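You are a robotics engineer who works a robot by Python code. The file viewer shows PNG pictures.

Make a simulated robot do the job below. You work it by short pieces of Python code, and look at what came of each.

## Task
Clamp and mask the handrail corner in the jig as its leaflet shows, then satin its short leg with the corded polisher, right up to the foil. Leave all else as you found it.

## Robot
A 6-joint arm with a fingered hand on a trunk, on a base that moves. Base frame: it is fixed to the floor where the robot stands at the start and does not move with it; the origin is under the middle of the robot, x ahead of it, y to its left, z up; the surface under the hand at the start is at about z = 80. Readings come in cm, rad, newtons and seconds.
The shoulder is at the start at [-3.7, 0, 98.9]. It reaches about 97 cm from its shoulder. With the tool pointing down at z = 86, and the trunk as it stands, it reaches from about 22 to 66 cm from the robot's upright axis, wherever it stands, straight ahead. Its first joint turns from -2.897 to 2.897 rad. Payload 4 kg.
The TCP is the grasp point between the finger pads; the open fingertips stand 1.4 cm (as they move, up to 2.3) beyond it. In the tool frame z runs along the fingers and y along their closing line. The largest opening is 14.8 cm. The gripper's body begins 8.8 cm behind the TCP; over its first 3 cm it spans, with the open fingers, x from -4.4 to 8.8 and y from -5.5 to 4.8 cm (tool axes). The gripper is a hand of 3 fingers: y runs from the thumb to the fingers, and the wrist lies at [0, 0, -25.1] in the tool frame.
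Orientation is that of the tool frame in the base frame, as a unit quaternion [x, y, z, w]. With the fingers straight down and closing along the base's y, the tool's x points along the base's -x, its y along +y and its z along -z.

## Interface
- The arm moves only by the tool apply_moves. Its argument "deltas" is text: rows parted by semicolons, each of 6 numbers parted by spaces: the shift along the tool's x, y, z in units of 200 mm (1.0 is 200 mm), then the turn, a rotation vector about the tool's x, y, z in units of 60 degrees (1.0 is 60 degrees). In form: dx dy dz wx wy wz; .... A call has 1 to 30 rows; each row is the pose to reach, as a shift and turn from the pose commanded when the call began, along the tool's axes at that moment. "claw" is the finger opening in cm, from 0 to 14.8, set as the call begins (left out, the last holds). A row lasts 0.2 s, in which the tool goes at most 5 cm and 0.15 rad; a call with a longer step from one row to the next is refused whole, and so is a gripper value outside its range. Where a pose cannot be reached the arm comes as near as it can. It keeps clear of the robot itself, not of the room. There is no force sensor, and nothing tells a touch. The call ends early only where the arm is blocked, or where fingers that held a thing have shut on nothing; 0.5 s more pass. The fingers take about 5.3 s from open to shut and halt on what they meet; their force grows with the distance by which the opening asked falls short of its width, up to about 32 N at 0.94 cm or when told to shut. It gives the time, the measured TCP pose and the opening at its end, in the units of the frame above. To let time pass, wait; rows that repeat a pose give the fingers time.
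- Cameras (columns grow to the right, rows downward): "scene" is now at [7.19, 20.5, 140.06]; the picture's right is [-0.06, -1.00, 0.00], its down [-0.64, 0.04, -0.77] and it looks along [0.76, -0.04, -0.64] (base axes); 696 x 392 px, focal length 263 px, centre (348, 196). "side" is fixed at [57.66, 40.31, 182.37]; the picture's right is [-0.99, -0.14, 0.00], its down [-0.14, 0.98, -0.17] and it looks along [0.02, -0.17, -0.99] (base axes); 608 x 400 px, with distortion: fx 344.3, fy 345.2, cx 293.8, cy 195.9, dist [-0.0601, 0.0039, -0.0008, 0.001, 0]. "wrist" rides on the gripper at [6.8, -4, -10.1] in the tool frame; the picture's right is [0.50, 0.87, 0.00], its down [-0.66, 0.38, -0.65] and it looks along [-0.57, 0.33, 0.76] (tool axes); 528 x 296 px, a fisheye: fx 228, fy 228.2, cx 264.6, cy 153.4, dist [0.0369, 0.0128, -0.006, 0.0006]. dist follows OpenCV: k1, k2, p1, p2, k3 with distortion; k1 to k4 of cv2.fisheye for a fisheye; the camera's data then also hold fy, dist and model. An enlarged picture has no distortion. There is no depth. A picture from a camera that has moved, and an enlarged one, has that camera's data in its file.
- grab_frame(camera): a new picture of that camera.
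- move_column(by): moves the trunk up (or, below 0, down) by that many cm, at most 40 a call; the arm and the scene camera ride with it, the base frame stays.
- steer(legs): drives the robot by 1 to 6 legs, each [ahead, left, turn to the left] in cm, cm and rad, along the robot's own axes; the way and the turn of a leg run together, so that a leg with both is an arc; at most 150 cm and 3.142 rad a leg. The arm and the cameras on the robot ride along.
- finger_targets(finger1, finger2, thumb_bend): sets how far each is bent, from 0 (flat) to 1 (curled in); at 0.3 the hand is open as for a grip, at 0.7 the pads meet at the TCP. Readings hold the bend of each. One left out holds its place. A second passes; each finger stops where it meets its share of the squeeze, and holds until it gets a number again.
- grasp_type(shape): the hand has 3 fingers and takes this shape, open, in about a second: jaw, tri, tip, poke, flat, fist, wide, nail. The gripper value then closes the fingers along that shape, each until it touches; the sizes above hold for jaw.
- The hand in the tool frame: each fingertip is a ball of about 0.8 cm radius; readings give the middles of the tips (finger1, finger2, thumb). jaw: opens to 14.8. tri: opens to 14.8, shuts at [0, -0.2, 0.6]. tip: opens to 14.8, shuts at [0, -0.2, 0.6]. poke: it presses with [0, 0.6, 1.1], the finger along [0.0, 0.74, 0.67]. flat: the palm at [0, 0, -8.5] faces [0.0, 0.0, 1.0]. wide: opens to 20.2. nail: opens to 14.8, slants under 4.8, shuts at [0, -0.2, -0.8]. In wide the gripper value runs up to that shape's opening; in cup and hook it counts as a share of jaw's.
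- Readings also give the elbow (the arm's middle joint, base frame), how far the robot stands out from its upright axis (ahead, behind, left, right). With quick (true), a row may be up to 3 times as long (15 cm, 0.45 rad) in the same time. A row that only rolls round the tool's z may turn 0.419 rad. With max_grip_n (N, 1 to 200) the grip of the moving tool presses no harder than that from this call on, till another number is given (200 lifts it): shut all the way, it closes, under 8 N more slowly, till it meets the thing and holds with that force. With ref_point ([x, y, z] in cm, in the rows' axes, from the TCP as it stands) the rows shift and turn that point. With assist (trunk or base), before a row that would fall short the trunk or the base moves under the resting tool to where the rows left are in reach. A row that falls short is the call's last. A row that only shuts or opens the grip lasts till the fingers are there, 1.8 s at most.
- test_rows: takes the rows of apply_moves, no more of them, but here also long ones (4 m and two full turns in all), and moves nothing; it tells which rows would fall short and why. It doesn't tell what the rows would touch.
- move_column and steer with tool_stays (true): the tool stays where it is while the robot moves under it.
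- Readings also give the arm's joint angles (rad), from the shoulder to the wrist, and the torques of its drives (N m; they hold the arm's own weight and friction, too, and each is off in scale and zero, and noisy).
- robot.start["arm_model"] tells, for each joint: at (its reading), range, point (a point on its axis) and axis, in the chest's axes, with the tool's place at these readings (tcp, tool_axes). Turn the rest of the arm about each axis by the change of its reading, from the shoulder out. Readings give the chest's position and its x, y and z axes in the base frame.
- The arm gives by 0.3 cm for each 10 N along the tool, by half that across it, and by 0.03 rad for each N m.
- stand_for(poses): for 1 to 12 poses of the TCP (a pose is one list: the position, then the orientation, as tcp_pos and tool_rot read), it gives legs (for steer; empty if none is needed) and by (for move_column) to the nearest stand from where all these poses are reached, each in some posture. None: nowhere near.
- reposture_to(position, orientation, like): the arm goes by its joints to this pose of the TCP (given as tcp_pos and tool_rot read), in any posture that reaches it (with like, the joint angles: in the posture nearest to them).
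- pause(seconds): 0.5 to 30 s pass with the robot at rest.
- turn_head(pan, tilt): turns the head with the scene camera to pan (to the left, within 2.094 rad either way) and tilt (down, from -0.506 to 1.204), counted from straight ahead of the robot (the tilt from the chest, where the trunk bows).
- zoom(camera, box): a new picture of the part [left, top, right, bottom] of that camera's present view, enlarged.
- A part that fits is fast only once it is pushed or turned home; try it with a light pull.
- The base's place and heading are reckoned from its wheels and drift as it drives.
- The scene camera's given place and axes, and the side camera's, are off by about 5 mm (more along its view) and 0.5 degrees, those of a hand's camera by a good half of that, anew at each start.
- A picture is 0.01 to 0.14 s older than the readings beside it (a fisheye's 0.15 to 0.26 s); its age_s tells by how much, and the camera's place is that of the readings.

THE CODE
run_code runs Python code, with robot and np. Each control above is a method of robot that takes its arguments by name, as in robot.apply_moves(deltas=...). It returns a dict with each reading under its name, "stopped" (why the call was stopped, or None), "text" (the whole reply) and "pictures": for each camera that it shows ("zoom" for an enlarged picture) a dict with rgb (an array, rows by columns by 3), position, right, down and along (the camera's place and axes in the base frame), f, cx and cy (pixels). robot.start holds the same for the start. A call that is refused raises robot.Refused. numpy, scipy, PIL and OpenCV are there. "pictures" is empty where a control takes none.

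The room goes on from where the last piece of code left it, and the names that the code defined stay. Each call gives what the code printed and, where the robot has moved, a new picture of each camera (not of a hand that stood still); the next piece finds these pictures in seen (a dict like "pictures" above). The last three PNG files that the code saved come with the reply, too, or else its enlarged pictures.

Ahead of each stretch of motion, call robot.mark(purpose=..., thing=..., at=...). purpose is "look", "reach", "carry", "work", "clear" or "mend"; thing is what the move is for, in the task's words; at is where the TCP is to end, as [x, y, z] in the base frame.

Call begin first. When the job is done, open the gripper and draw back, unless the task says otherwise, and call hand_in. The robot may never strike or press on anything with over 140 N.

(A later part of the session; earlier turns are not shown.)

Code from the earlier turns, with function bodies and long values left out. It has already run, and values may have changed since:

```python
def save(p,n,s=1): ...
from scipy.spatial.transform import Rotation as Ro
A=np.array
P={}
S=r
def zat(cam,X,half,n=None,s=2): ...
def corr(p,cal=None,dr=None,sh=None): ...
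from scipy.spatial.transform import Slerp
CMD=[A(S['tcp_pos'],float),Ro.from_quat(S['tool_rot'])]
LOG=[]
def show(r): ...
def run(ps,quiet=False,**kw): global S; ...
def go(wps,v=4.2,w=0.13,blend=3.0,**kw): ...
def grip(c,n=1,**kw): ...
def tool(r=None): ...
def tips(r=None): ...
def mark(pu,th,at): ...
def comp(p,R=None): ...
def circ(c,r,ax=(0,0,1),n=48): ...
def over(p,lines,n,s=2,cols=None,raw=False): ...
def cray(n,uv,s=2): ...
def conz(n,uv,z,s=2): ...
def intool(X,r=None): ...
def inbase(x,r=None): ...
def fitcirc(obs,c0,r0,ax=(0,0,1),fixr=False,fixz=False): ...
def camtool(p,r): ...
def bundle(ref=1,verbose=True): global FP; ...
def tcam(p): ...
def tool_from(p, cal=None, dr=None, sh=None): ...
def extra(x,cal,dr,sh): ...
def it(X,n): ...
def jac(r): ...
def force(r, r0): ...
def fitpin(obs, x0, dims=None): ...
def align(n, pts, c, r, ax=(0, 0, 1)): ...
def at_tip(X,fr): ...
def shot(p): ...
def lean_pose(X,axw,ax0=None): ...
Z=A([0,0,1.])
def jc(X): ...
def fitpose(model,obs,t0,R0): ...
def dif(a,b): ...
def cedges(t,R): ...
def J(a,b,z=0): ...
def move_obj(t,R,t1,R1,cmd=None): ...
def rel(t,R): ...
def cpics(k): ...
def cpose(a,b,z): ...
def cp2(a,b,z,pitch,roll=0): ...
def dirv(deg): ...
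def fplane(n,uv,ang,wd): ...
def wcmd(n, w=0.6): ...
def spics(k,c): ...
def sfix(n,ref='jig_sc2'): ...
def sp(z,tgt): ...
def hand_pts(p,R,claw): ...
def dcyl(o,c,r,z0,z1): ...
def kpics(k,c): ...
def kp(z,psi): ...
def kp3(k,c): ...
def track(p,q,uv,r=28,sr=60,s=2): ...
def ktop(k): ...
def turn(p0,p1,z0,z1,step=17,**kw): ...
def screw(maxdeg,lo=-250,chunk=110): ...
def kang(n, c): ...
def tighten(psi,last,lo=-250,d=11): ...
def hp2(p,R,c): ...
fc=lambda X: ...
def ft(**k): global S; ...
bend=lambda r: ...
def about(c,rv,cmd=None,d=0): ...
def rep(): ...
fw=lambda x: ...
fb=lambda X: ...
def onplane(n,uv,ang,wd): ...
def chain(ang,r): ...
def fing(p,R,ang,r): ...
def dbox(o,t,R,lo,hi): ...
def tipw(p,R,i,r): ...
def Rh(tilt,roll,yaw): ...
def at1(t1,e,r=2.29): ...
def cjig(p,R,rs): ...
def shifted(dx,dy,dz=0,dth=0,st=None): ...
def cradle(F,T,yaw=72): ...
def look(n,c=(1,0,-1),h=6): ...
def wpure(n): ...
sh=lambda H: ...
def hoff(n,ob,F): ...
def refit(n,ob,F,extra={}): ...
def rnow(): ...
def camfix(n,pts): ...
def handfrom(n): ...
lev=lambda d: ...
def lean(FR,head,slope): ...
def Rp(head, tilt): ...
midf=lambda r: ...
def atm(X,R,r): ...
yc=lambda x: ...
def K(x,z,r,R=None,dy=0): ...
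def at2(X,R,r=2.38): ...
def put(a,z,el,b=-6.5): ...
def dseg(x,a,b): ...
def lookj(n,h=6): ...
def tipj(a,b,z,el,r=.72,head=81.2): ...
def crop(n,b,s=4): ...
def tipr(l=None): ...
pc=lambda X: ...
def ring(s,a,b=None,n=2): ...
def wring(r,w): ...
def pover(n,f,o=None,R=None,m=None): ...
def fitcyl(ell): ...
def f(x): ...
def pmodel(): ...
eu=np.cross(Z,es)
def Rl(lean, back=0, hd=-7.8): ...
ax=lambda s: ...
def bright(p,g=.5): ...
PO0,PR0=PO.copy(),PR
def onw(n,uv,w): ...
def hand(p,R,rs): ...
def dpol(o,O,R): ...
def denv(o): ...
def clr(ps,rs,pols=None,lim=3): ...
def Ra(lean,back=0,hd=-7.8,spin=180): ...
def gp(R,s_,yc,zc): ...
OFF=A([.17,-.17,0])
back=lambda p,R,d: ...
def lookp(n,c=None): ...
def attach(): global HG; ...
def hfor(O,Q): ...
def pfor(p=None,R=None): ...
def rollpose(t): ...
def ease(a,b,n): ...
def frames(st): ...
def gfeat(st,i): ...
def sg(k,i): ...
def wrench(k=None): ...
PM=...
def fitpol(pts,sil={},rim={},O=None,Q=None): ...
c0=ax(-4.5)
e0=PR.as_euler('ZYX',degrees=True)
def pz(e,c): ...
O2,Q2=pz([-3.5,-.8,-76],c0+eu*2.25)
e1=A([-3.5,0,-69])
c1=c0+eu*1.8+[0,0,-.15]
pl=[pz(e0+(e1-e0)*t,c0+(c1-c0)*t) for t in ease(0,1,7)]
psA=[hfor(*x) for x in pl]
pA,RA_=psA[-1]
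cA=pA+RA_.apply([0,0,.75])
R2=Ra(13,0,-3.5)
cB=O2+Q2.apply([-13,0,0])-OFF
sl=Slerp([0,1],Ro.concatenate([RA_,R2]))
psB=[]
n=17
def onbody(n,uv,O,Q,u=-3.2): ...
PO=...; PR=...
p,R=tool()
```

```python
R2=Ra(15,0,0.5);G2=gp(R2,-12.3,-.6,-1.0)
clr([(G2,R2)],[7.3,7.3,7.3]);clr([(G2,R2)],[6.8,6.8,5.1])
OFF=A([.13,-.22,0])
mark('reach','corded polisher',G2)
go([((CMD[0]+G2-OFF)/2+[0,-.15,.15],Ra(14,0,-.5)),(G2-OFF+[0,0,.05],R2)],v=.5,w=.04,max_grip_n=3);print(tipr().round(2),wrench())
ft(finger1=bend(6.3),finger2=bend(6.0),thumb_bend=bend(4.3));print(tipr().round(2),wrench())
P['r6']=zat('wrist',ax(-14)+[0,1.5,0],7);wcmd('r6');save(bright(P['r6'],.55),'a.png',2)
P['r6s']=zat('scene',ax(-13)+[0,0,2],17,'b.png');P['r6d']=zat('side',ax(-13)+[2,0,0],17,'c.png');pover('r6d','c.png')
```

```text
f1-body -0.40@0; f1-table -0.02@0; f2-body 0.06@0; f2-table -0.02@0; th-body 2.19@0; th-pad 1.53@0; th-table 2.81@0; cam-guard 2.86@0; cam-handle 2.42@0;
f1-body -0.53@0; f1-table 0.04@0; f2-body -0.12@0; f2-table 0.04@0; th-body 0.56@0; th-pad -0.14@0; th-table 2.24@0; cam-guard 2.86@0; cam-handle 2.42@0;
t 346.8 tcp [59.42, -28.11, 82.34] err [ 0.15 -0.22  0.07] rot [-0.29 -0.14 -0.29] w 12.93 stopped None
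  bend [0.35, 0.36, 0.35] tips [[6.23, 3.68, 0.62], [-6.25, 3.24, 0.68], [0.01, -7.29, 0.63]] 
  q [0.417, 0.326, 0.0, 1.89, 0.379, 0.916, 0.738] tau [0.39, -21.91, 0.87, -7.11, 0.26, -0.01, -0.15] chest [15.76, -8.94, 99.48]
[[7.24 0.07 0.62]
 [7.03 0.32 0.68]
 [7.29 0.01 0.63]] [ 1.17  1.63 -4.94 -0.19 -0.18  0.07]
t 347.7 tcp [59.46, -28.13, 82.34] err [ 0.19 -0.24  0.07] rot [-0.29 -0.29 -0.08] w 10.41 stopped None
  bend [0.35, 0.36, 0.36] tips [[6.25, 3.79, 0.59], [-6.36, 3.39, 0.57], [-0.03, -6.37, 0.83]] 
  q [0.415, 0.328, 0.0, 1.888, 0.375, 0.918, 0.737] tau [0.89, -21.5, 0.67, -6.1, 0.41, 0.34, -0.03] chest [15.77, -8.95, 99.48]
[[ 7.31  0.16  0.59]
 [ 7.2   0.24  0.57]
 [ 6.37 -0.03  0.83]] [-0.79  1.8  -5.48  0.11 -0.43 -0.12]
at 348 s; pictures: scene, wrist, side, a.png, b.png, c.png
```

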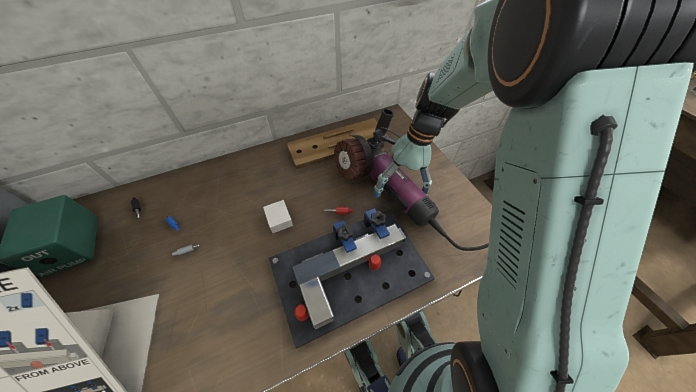

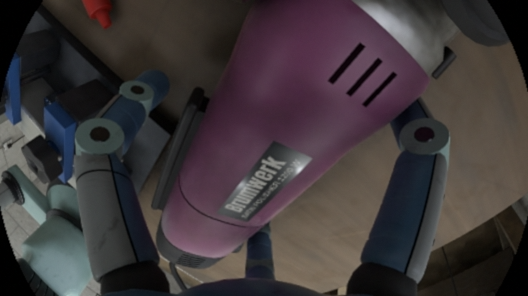

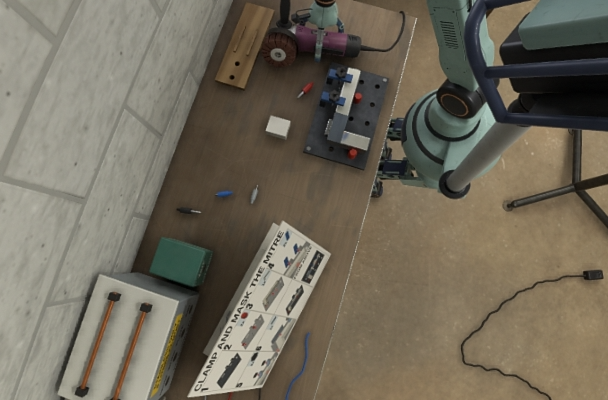

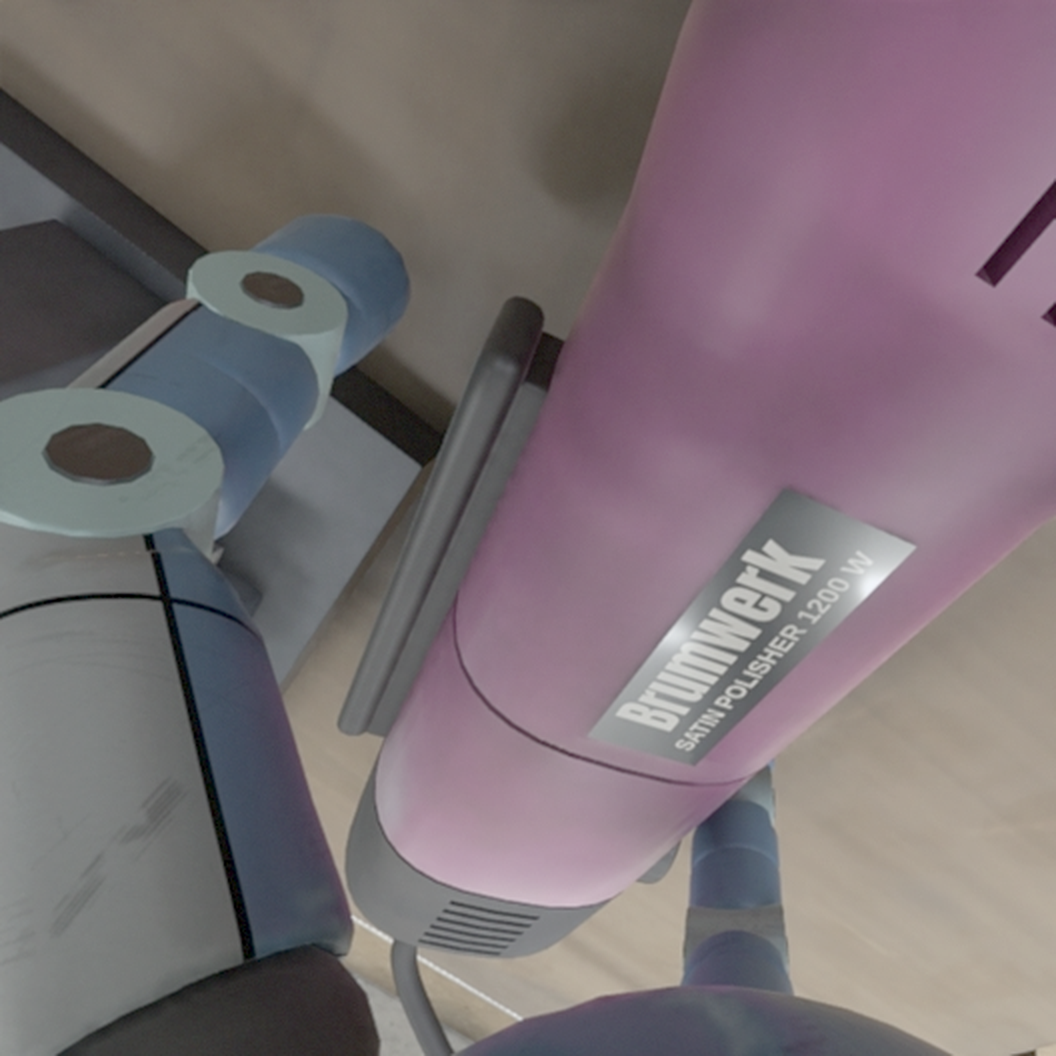

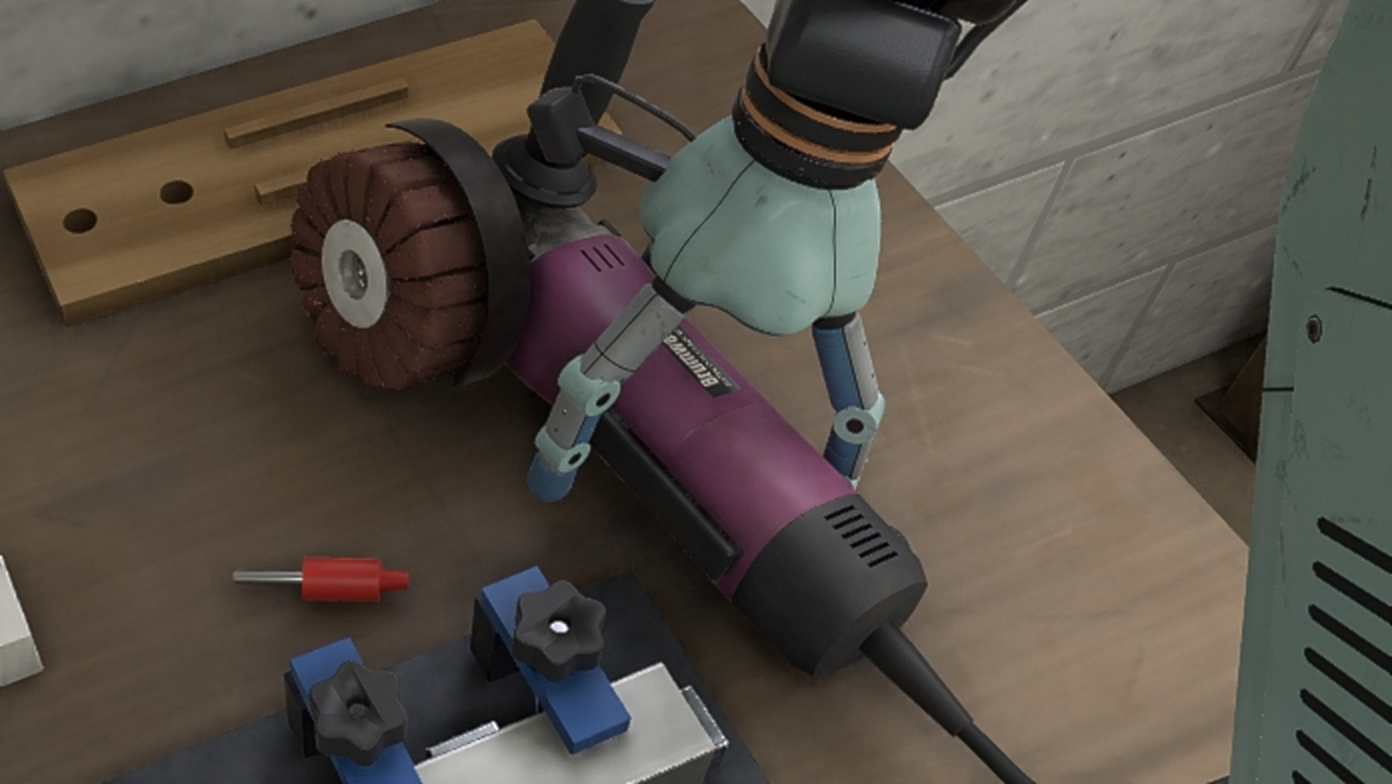

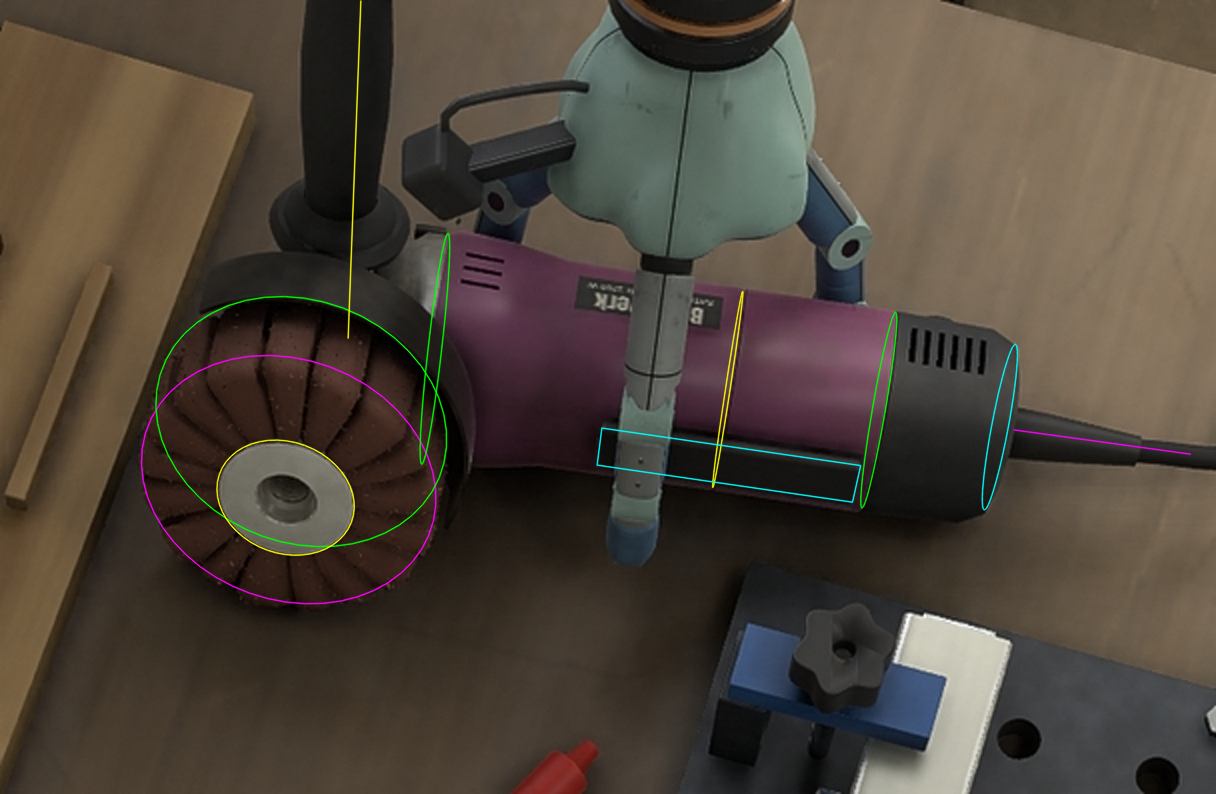

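```python
run([(CMD[0]+[0,0,.15],R2)]*4);print(tipr().round(2),wrench())
P['r7']=zat('wrist',ax(-14)+[0,1.5,0],7);wcmd('r7');save(bright(P['r7'],.55),'a.png',2)
```

```text
t 349.0 tcp [59.44, -28.06, 82.37] err [ 0.17 -0.17 -0.05] rot [-0.07 -0.29 -0.08] w 9.83 stopped None
  bend [0.35, 0.36, 0.38] tips [[6.23, 3.95, 0.59], [-6.28, 3.33, 0.77], [-0.03, -5.46, 0.89]] 
  q [0.417, 0.326, 0.0, 1.888, 0.38, 0.92, 0.733] tau [1.33, -23.04, 0.71, -7.57, 0.24, 0.51, -0.04] chest [15.79, -8.95, 99.48]
[[ 7.37  0.31  0.59]
 [ 7.1   0.26  0.77]
 [ 5.46 -0.03  0.89]] [ 0.06  0.32 -1.18  0.19 -0.    0.01]
at 349 s; pictures: scene, wrist, side, a.png
```

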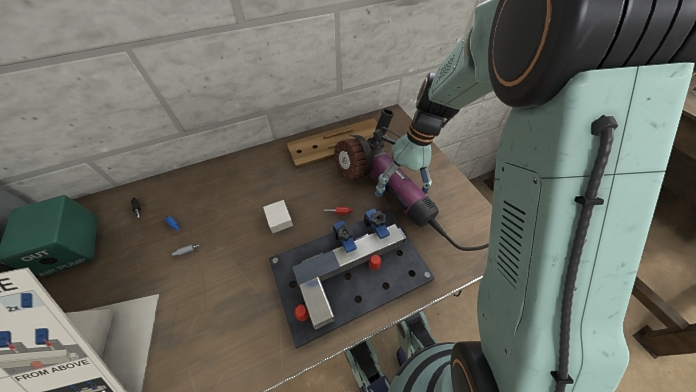

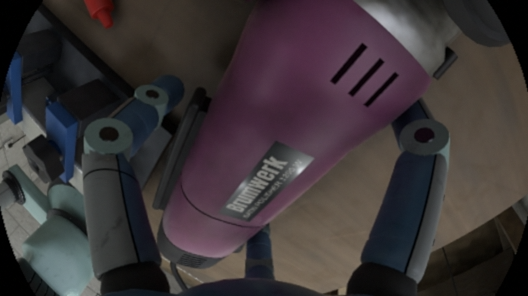

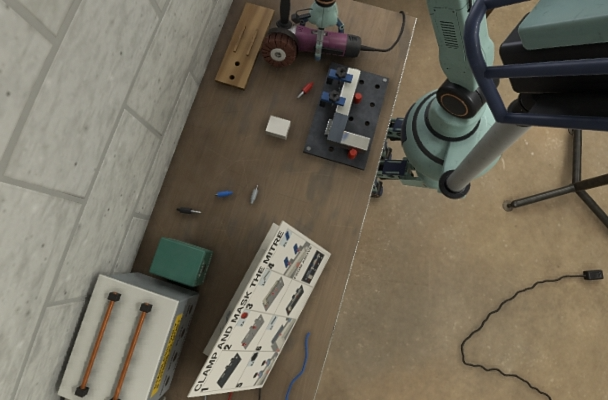

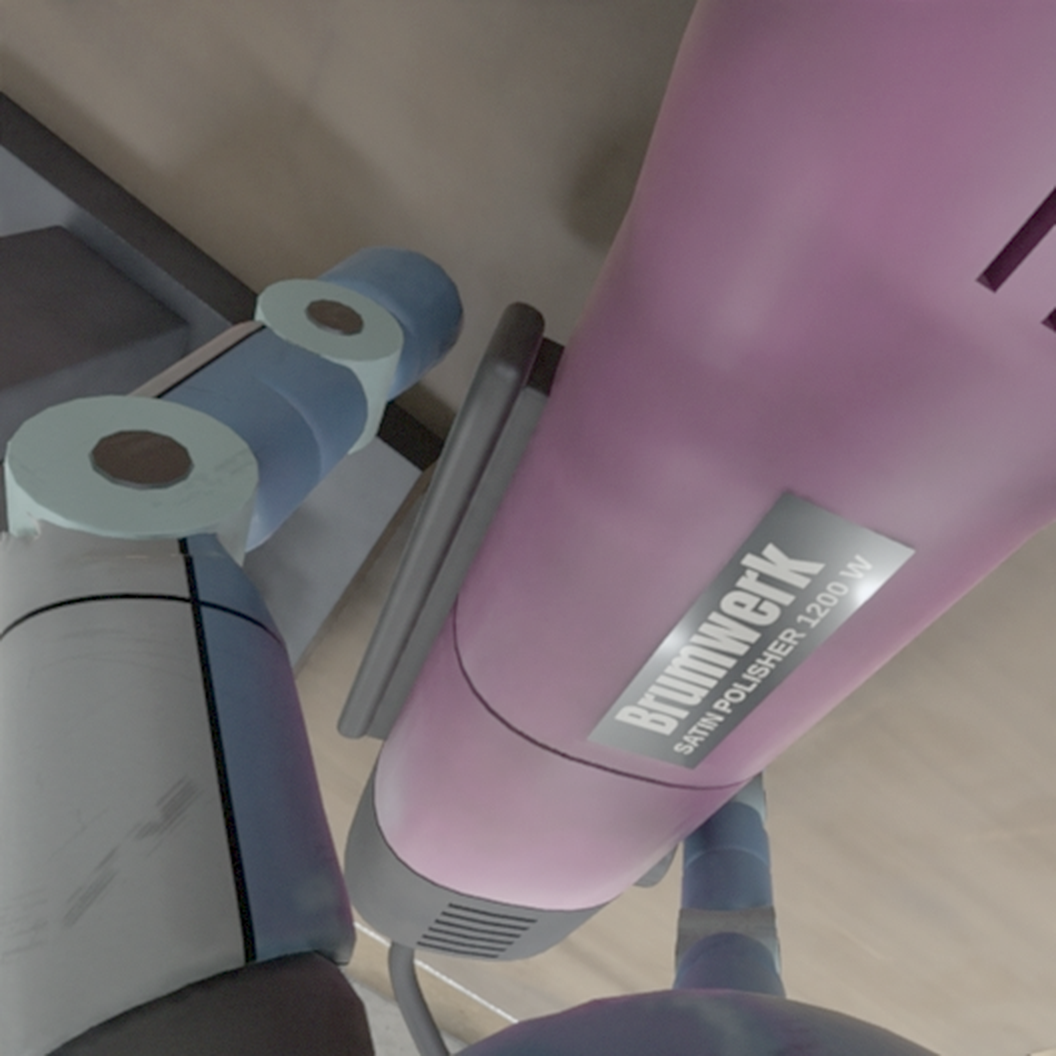

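```python
def wait(t):
    global S
    S=robot.pause(seconds=t);LOG.append({a:b for a,b in S.items() if a!='pictures'})
wait(1.0);print(S['bend'],tipr().round(2),wrench())
P['r8']=zat('wrist',ax(-14)+[0,1.5,0],7);wcmd('r8');save(bright(P['r8'],.55),'a.png',2)
P['r8d']=zat('side',ax(-13)+[2,0,0],17,'c.png')
```

```text
[0.34, 0.36, 0.39] [[ 7.37  0.31  0.59]
 [ 7.1   0.26  0.77]
 [ 5.19 -0.03  0.91]] [ 0.28  1.03 -0.44 -0.    0.05 -0.  ]
at 350 s; pictures: scene, wrist, side, a.png, c.png
```

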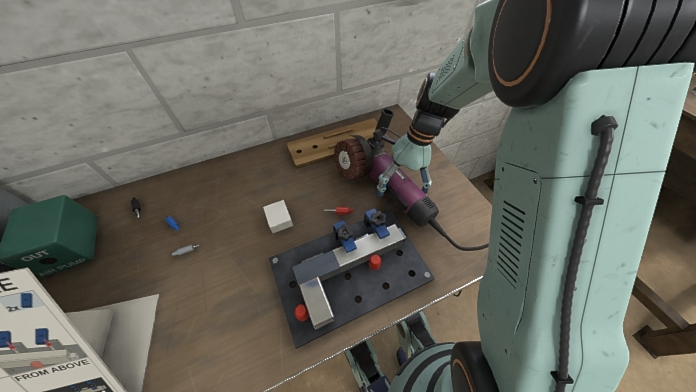

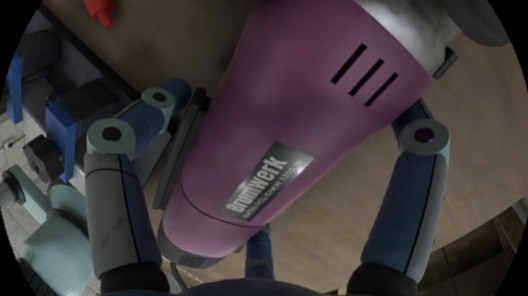

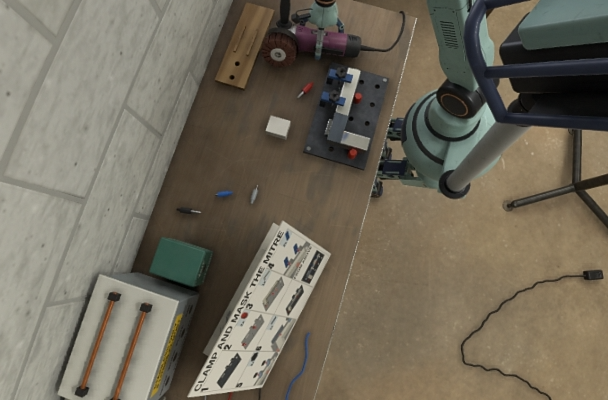

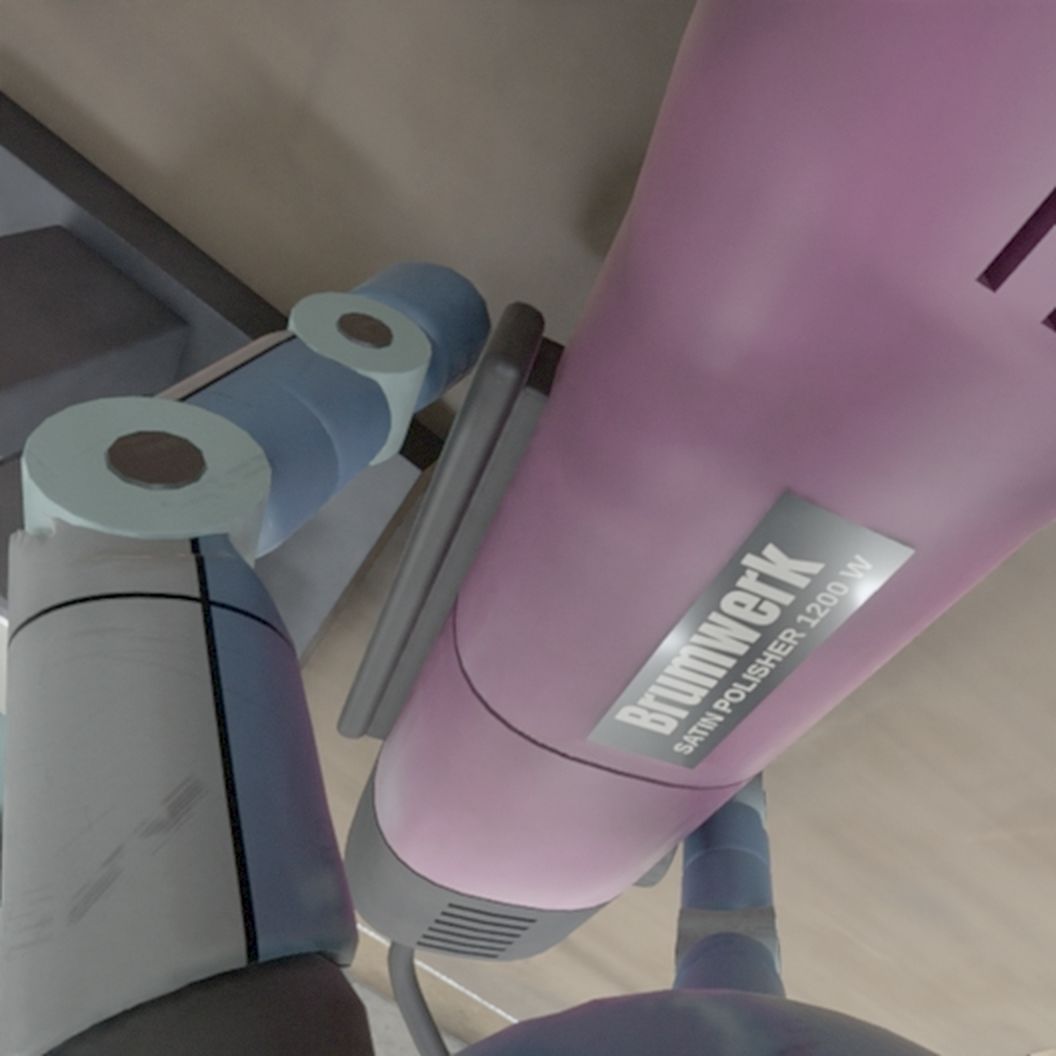

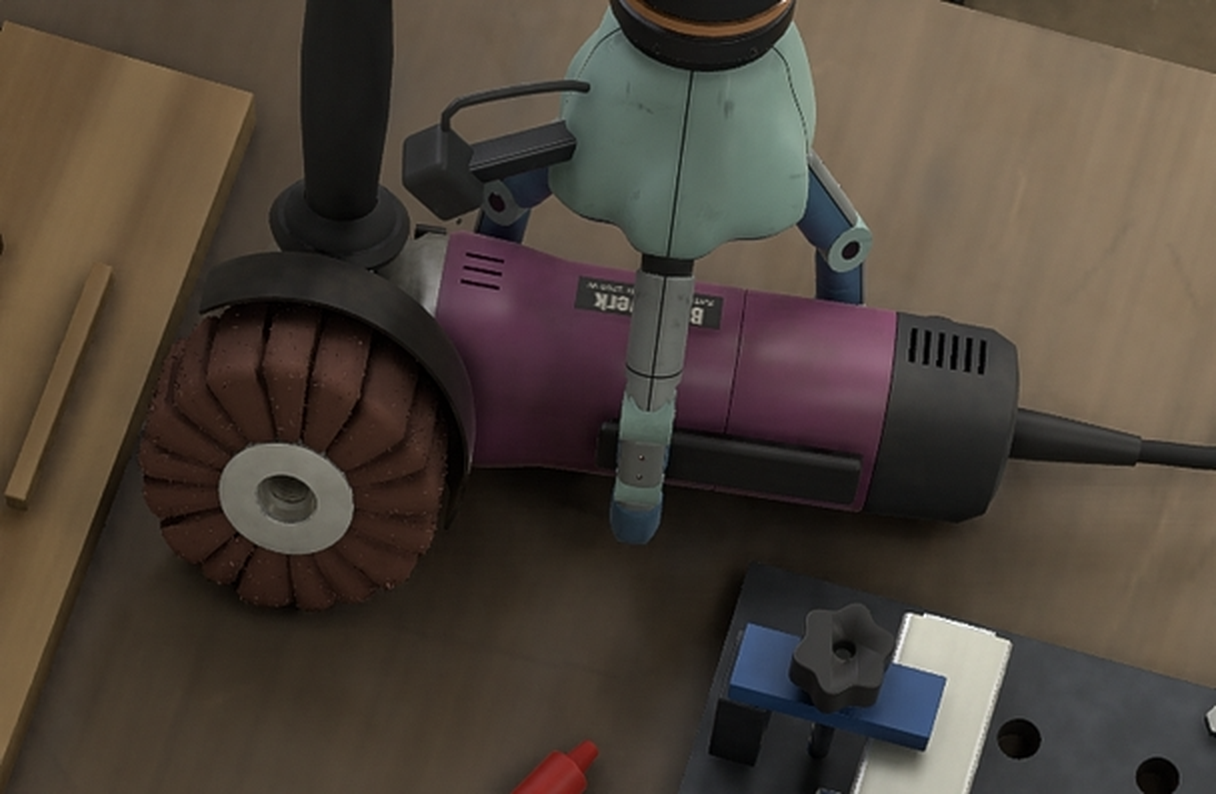

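```python
es=A([1,0.,0]);eu=A([0,1.,0])
t=about(ax(-12.3)-OFF,es*np.radians(6),d=-eu*.45+Z*.3)
mark('carry','corded polisher',t[0]);go([t],v=.3,w=.04);print(tipr().round(2),wrench())
P['r9']=zat('wrist',ax(-14)+[0,1.5,0],7);wcmd('r9');save(bright(P['r9'],.55),'a.png',2)
P['r9s']=zat('scene',ax(-13)+[0,0,2],17,'b.png');P['r9d']=zat('side',ax(-13)+[2,0,0],17,'c.png');pover('r9d','c.png');pover('r9s','b.png')
```

```text
t 351.3 tcp [59.46, -28.4, 82.74] err [ 0.19 -0.16  0.05] rot [-0.27 -0.28  0.02] w 9.61 stopped None
  bend [0.34, 0.36, 0.39] tips [[6.38, 3.79, 0.64], [-6.25, 3.28, 0.77], [0.02, -5.28, 0.94]] 
  q [0.464, 0.368, 0.0, 1.838, 0.452, 1.023, 0.648] tau [1.99, -21.53, 0.76, -6.78, -0.15, 0.42, 0.0] chest [15.79, -8.93, 99.48]
[[7.42 0.09 0.64]
 [7.05 0.28 0.77]
 [5.28 0.02 0.94]] [-0.02 -1.27 -5.41  0.47  0.27  0.06]
at 351 s; pictures: scene, wrist, side, a.png, c.png, b.png
```

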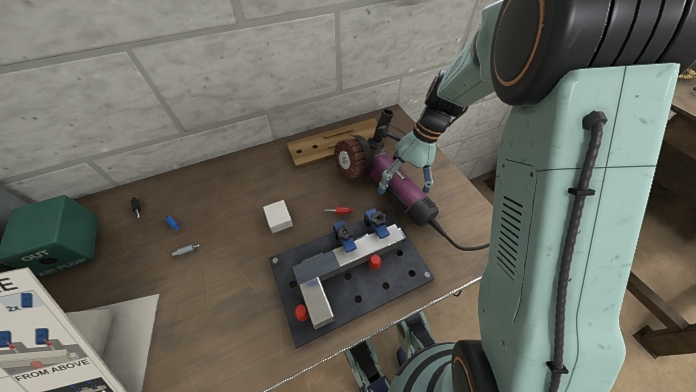

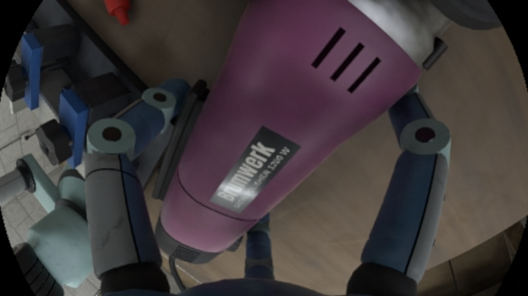

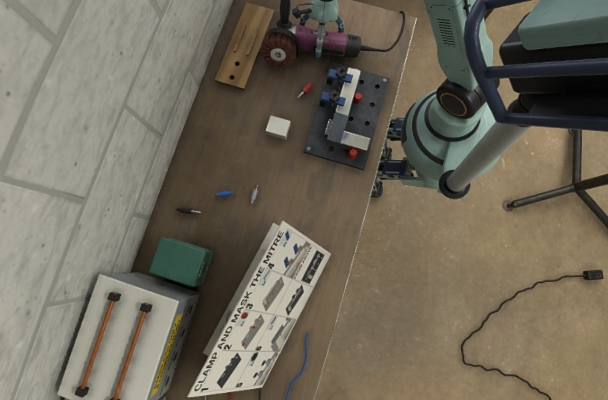

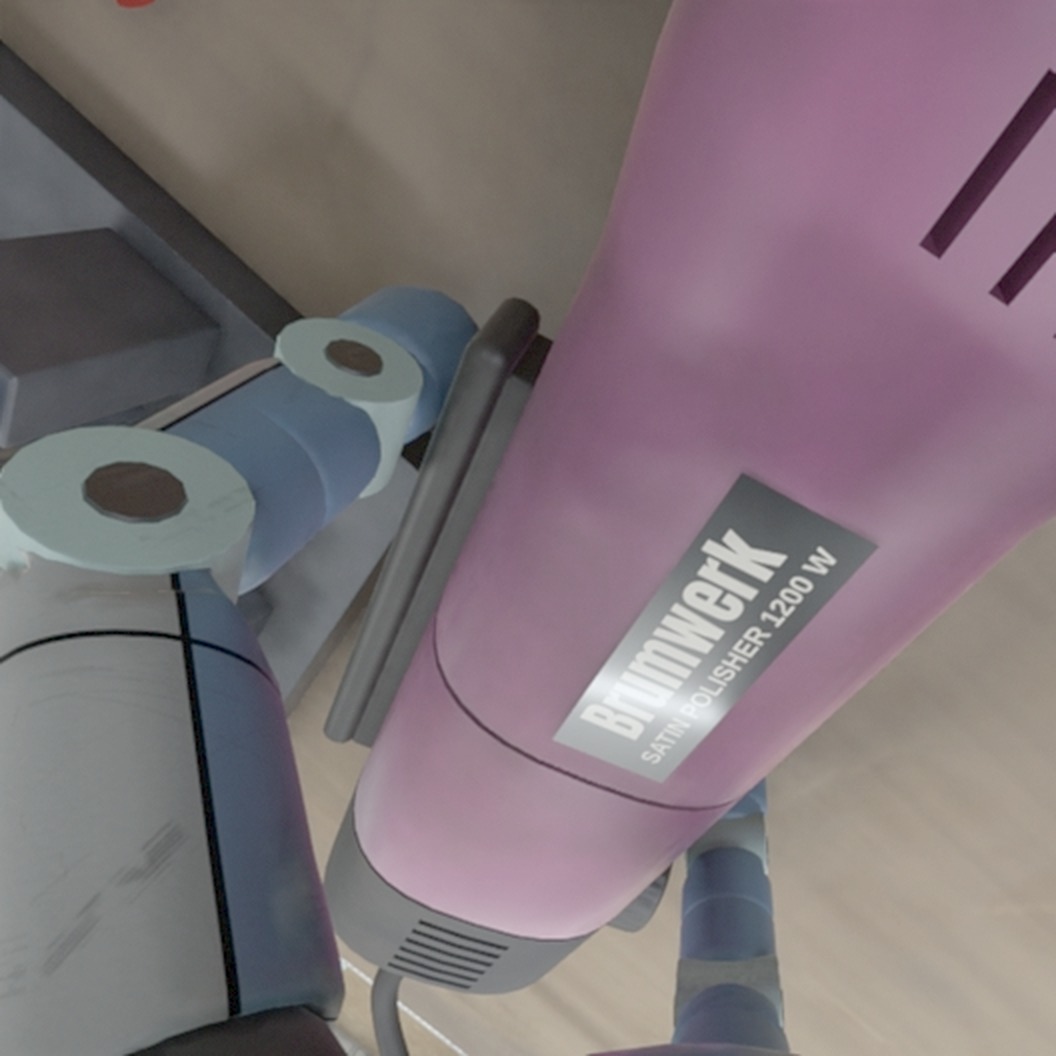

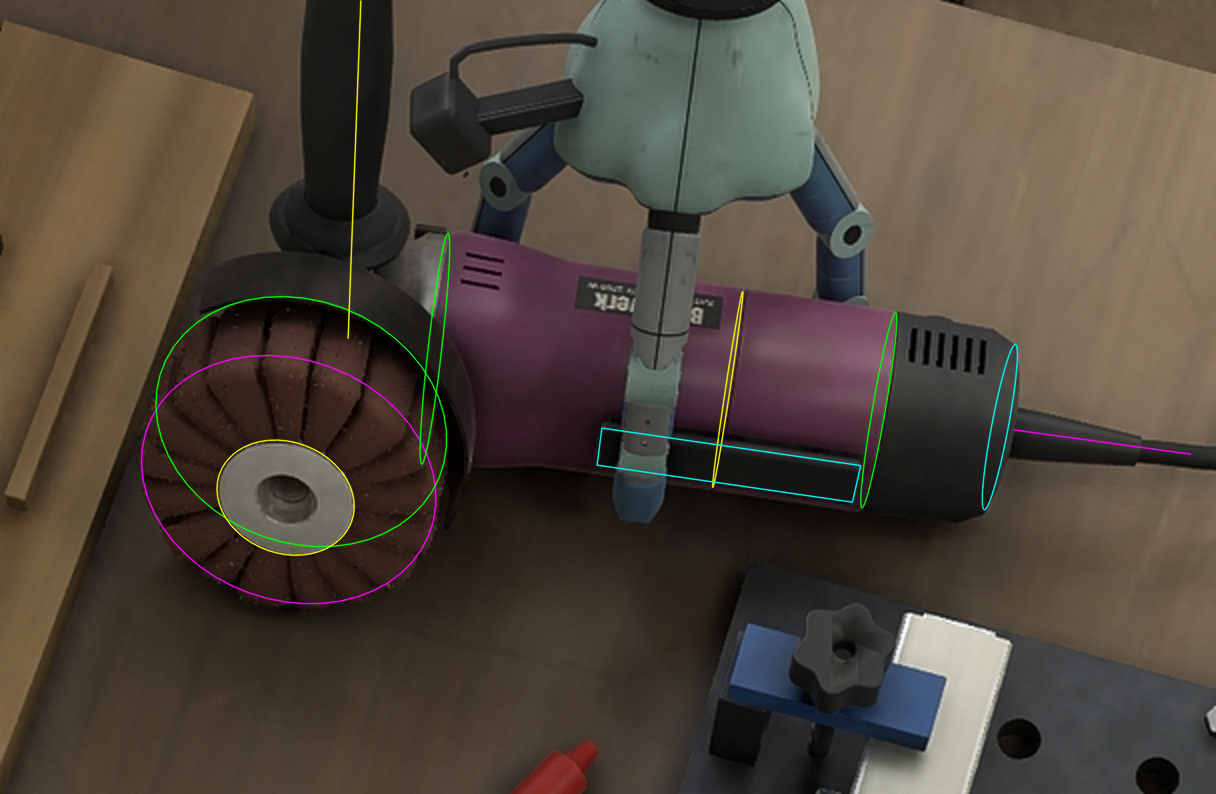

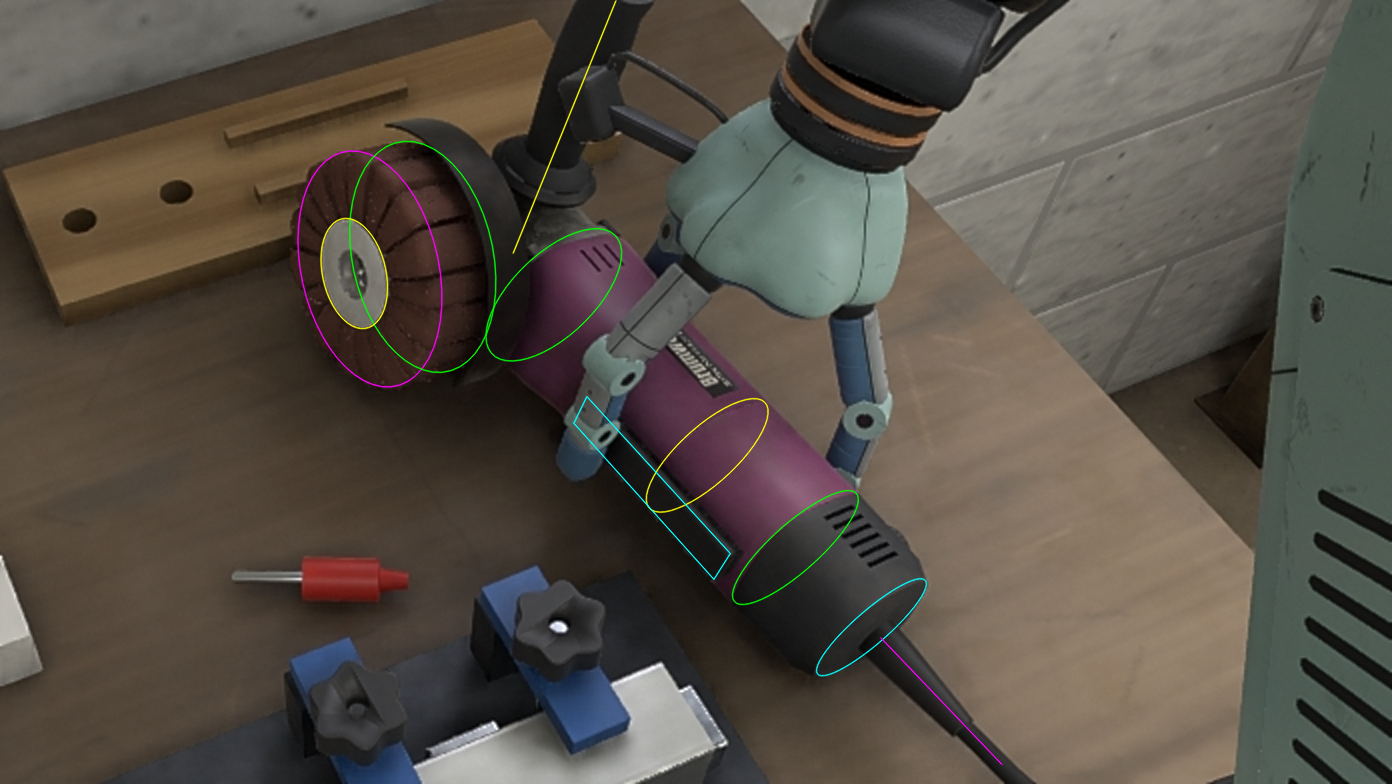

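```python
def tp(l=None):
    p,R=tool(l);return R.apply(A((l or S)['fingertips']))+p
for l in LOG[-5:]:
    T=tp(l);print([pc(x).round(2).tolist() for x in T],T[:,2].round(2))
# thumb joints from the wrist picture (plane x=+0.85 / +1.0 of the tool)
def intool(n,uv,x0):
    p=P[n];d=A([(uv[0]/2-p['cx'])/p['f'],(uv[1]/2-p['cy'])/p['f'],1]);q=corr(p);d=np.c_[q['right'],q['down'],q['along']]@d
    t,R=tool_from(p);R=R if isinstance(R,Ro) else Ro.from_matrix(R);c=R.inv().apply(q['position']-t);d=R.inv().apply(d);return c+d*(x0-c[0])/d[0]
for n,a,b in(('r5z',(225,352),(78,527)),('r8',(364,329),(156,459)),('r9',(354,357),(136,491))): print(n,intool(n,a,.85).round(2),intool(n,b,1.0).round(2))
a=zat('wrist',PO+PR.apply([-22.5,0,-3.6]),2.5);save(bright(a,.5),'a.png',2)
a=zat('wrist',PO+PR.apply([-12,0,3.8]),2.2);P['r9z']=a;save(bright(a,.5),'b.png',2)
```

```text
[[-6.09, 1.41, -4.33], [-18.57, 1.28, -3.86], [-12.29, 1.83, 6.64]] [80.82 80.84 83.58]
[[-6.01, 1.36, -4.43], [-18.62, 1.17, -4.05], [-12.32, 1.98, 5.7]] [80.84 80.9  83.15]
[[-6.05, 1.36, -4.51], [-18.56, 1.38, -3.92], [-12.33, 1.97, 4.86]] [80.81 80.74 82.92]
[[-6.05, 1.35, -4.52], [-18.56, 1.38, -3.93], [-12.33, 1.97, 4.58]] [80.81 80.74 82.83]
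[[-5.87, 1.34, -4.49], [-18.51, 1.26, -4.02], [-12.26, 1.02, 4.56]] [80.84 80.82 83.73]
r5z [ 0.85 -7.42 -1.5 ] [ 1.   -6.89 -4.93]
r8 [ 0.85 -5.8  -1.13] [ 1.   -6.35 -4.55]
r9 [ 0.85 -5.76 -1.13] [ 1.   -6.34 -4.54]
at 351 s; pictures: a.png, b.png
```

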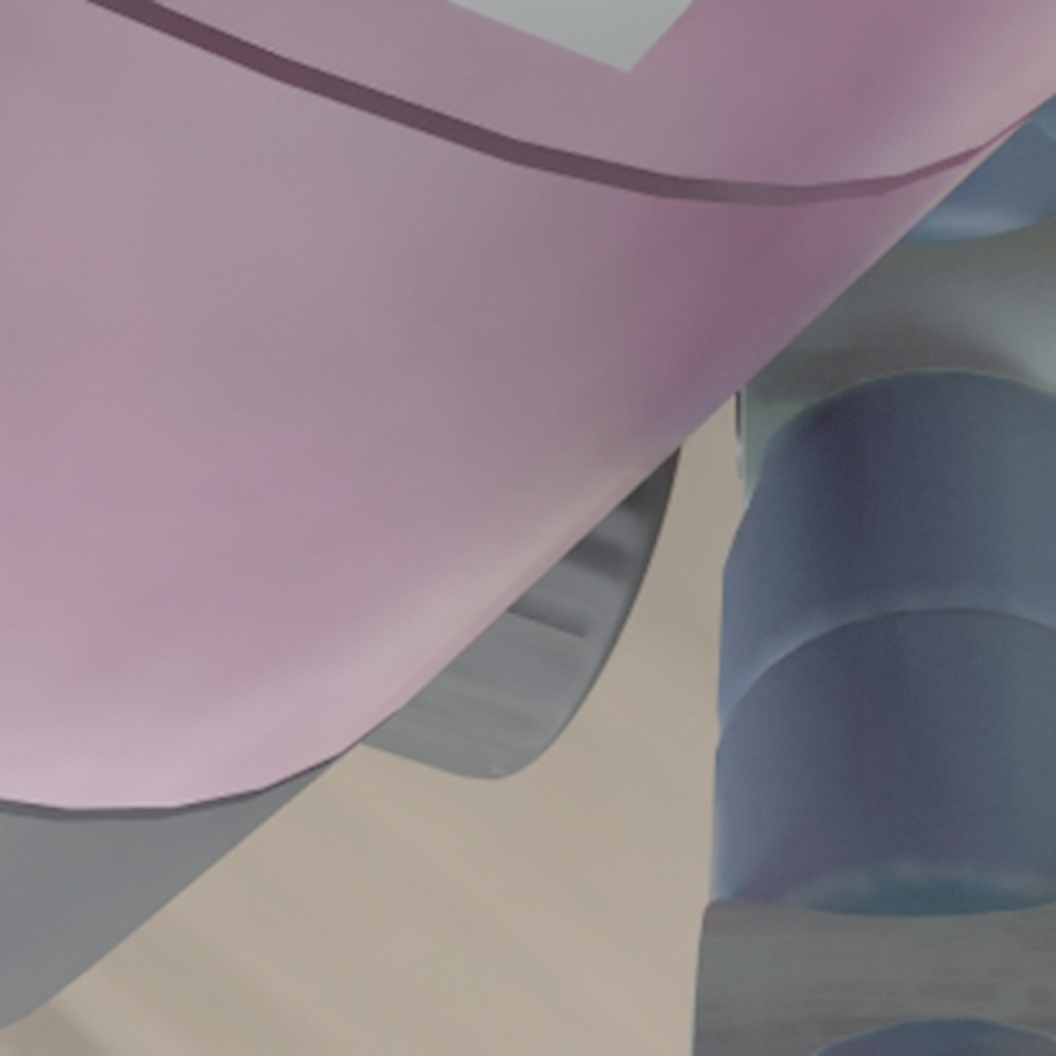

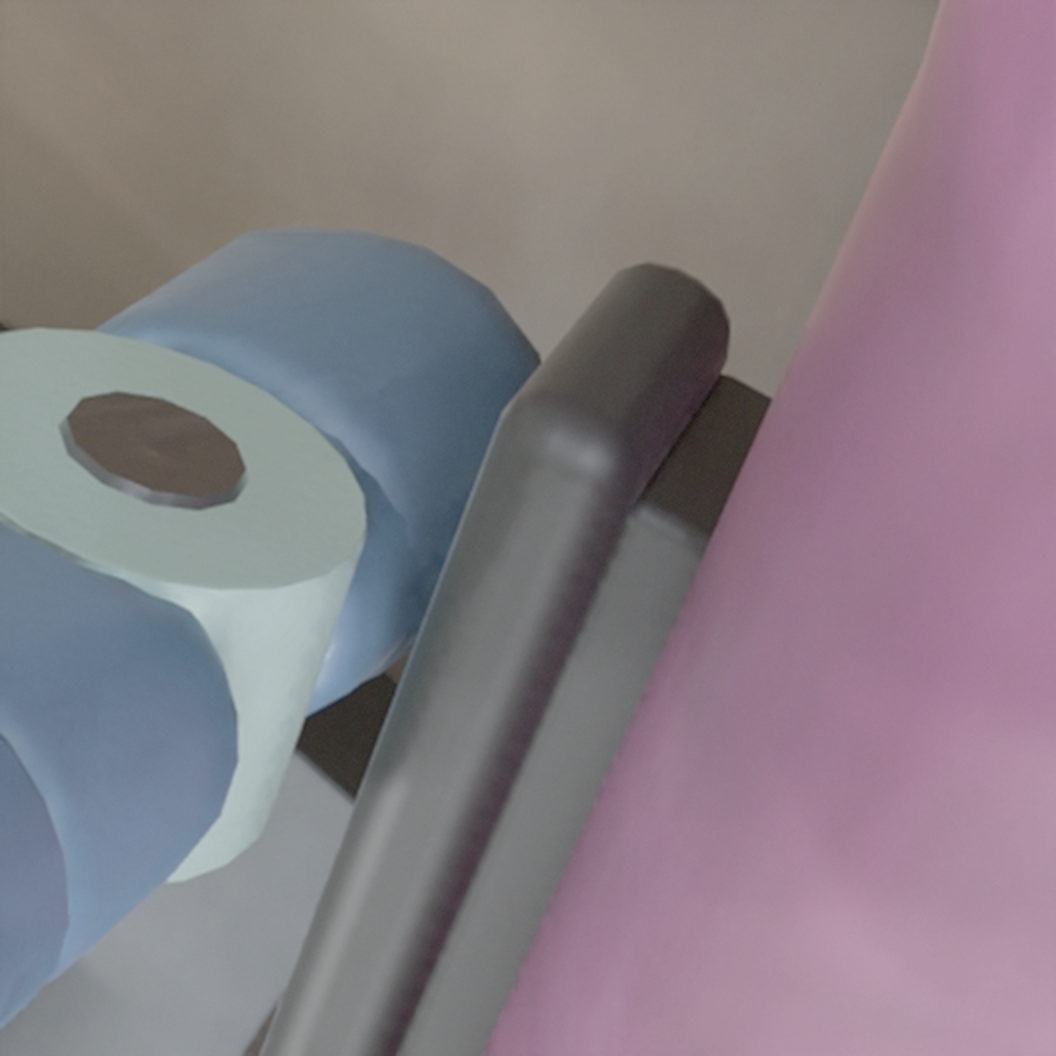

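```python
ft(finger1=.335,finger2=.35);print(tipr().round(2),wrench())
T=tp();t=about((T[0]+T[1])/2-OFF,es*np.radians(2),d=-eu*.45+Z*.05)
mark('carry','corded polisher',t[0]);go([t],v=.2,w=.02,max_grip_n=6);print(tipr().round(2),wrench(),[pc(x).round(2).tolist() for x in tp()])
P['r10']=zat('wrist',ax(-14)+[0,1.5,0],7);wcmd('r10');save(bright(P['r10'],.55),'a.png',2)
P['r10s']=zat('scene',ax(-13)+[0,0,2],17,'b.png');P['r10d']=zat('side',ax(-13)+[2,0,0],17,'c.png');pover('r10d','c.png');pover('r10s','b.png')
```

```text
t 352.3 tcp [59.46, -28.42, 82.76] err [ 0.19 -0.18  0.07] rot [-0.27 -0.17  0.04] w 9.68 stopped None
  bend [0.34, 0.35, 0.39] tips [[6.38, 3.79, 0.64], [-6.46, 3.31, 0.66], [0.02, -5.28, 0.94]] 
  q [0.464, 0.37, 0.0, 1.834, 0.45, 1.026, 0.649] tau [1.85, -21.19, 0.59, -6.72, -0.15, 0.38, -0.02] chest [15.79, -8.93, 99.48]
[[7.42 0.09 0.64]
 [7.25 0.36 0.66]
 [5.28 0.02 0.94]] [ 0.33 -1.24 -6.22  0.51  0.31  0.1 ]
t 353.7 tcp [59.53, -28.79, 82.81] err [ 0.26 -0.04 -0.04] rot [-0.4  -0.23  0.38] w 9.69 stopped None
  bend [0.35, 0.34, 0.38] tips [[6.45, 3.65, 0.62], [-6.59, 3.29, 0.67], [-0.01, -5.56, 0.92]] 
  q [0.483, 0.389, 0.0, 1.808, 0.468, 1.065, 0.621] tau [3.56, -22.96, 0.89, -7.51, -0.2, -0.62, 0.01] chest [15.77, -8.9, 99.48]
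[[ 7.41 -0.06  0.62]
 [ 7.35  0.45  0.67]
 [ 5.56 -0.01  0.92]] [-0.96 -3.31 -5.37  0.09 -0.47 -0.24] [[-5.72, 1.27, -4.64], [-18.76, 1.06, -4.39], [-12.25, 0.62, 4.5]]
at 354 s; pictures: scene, wrist, side, a.png, c.png, b.png
```

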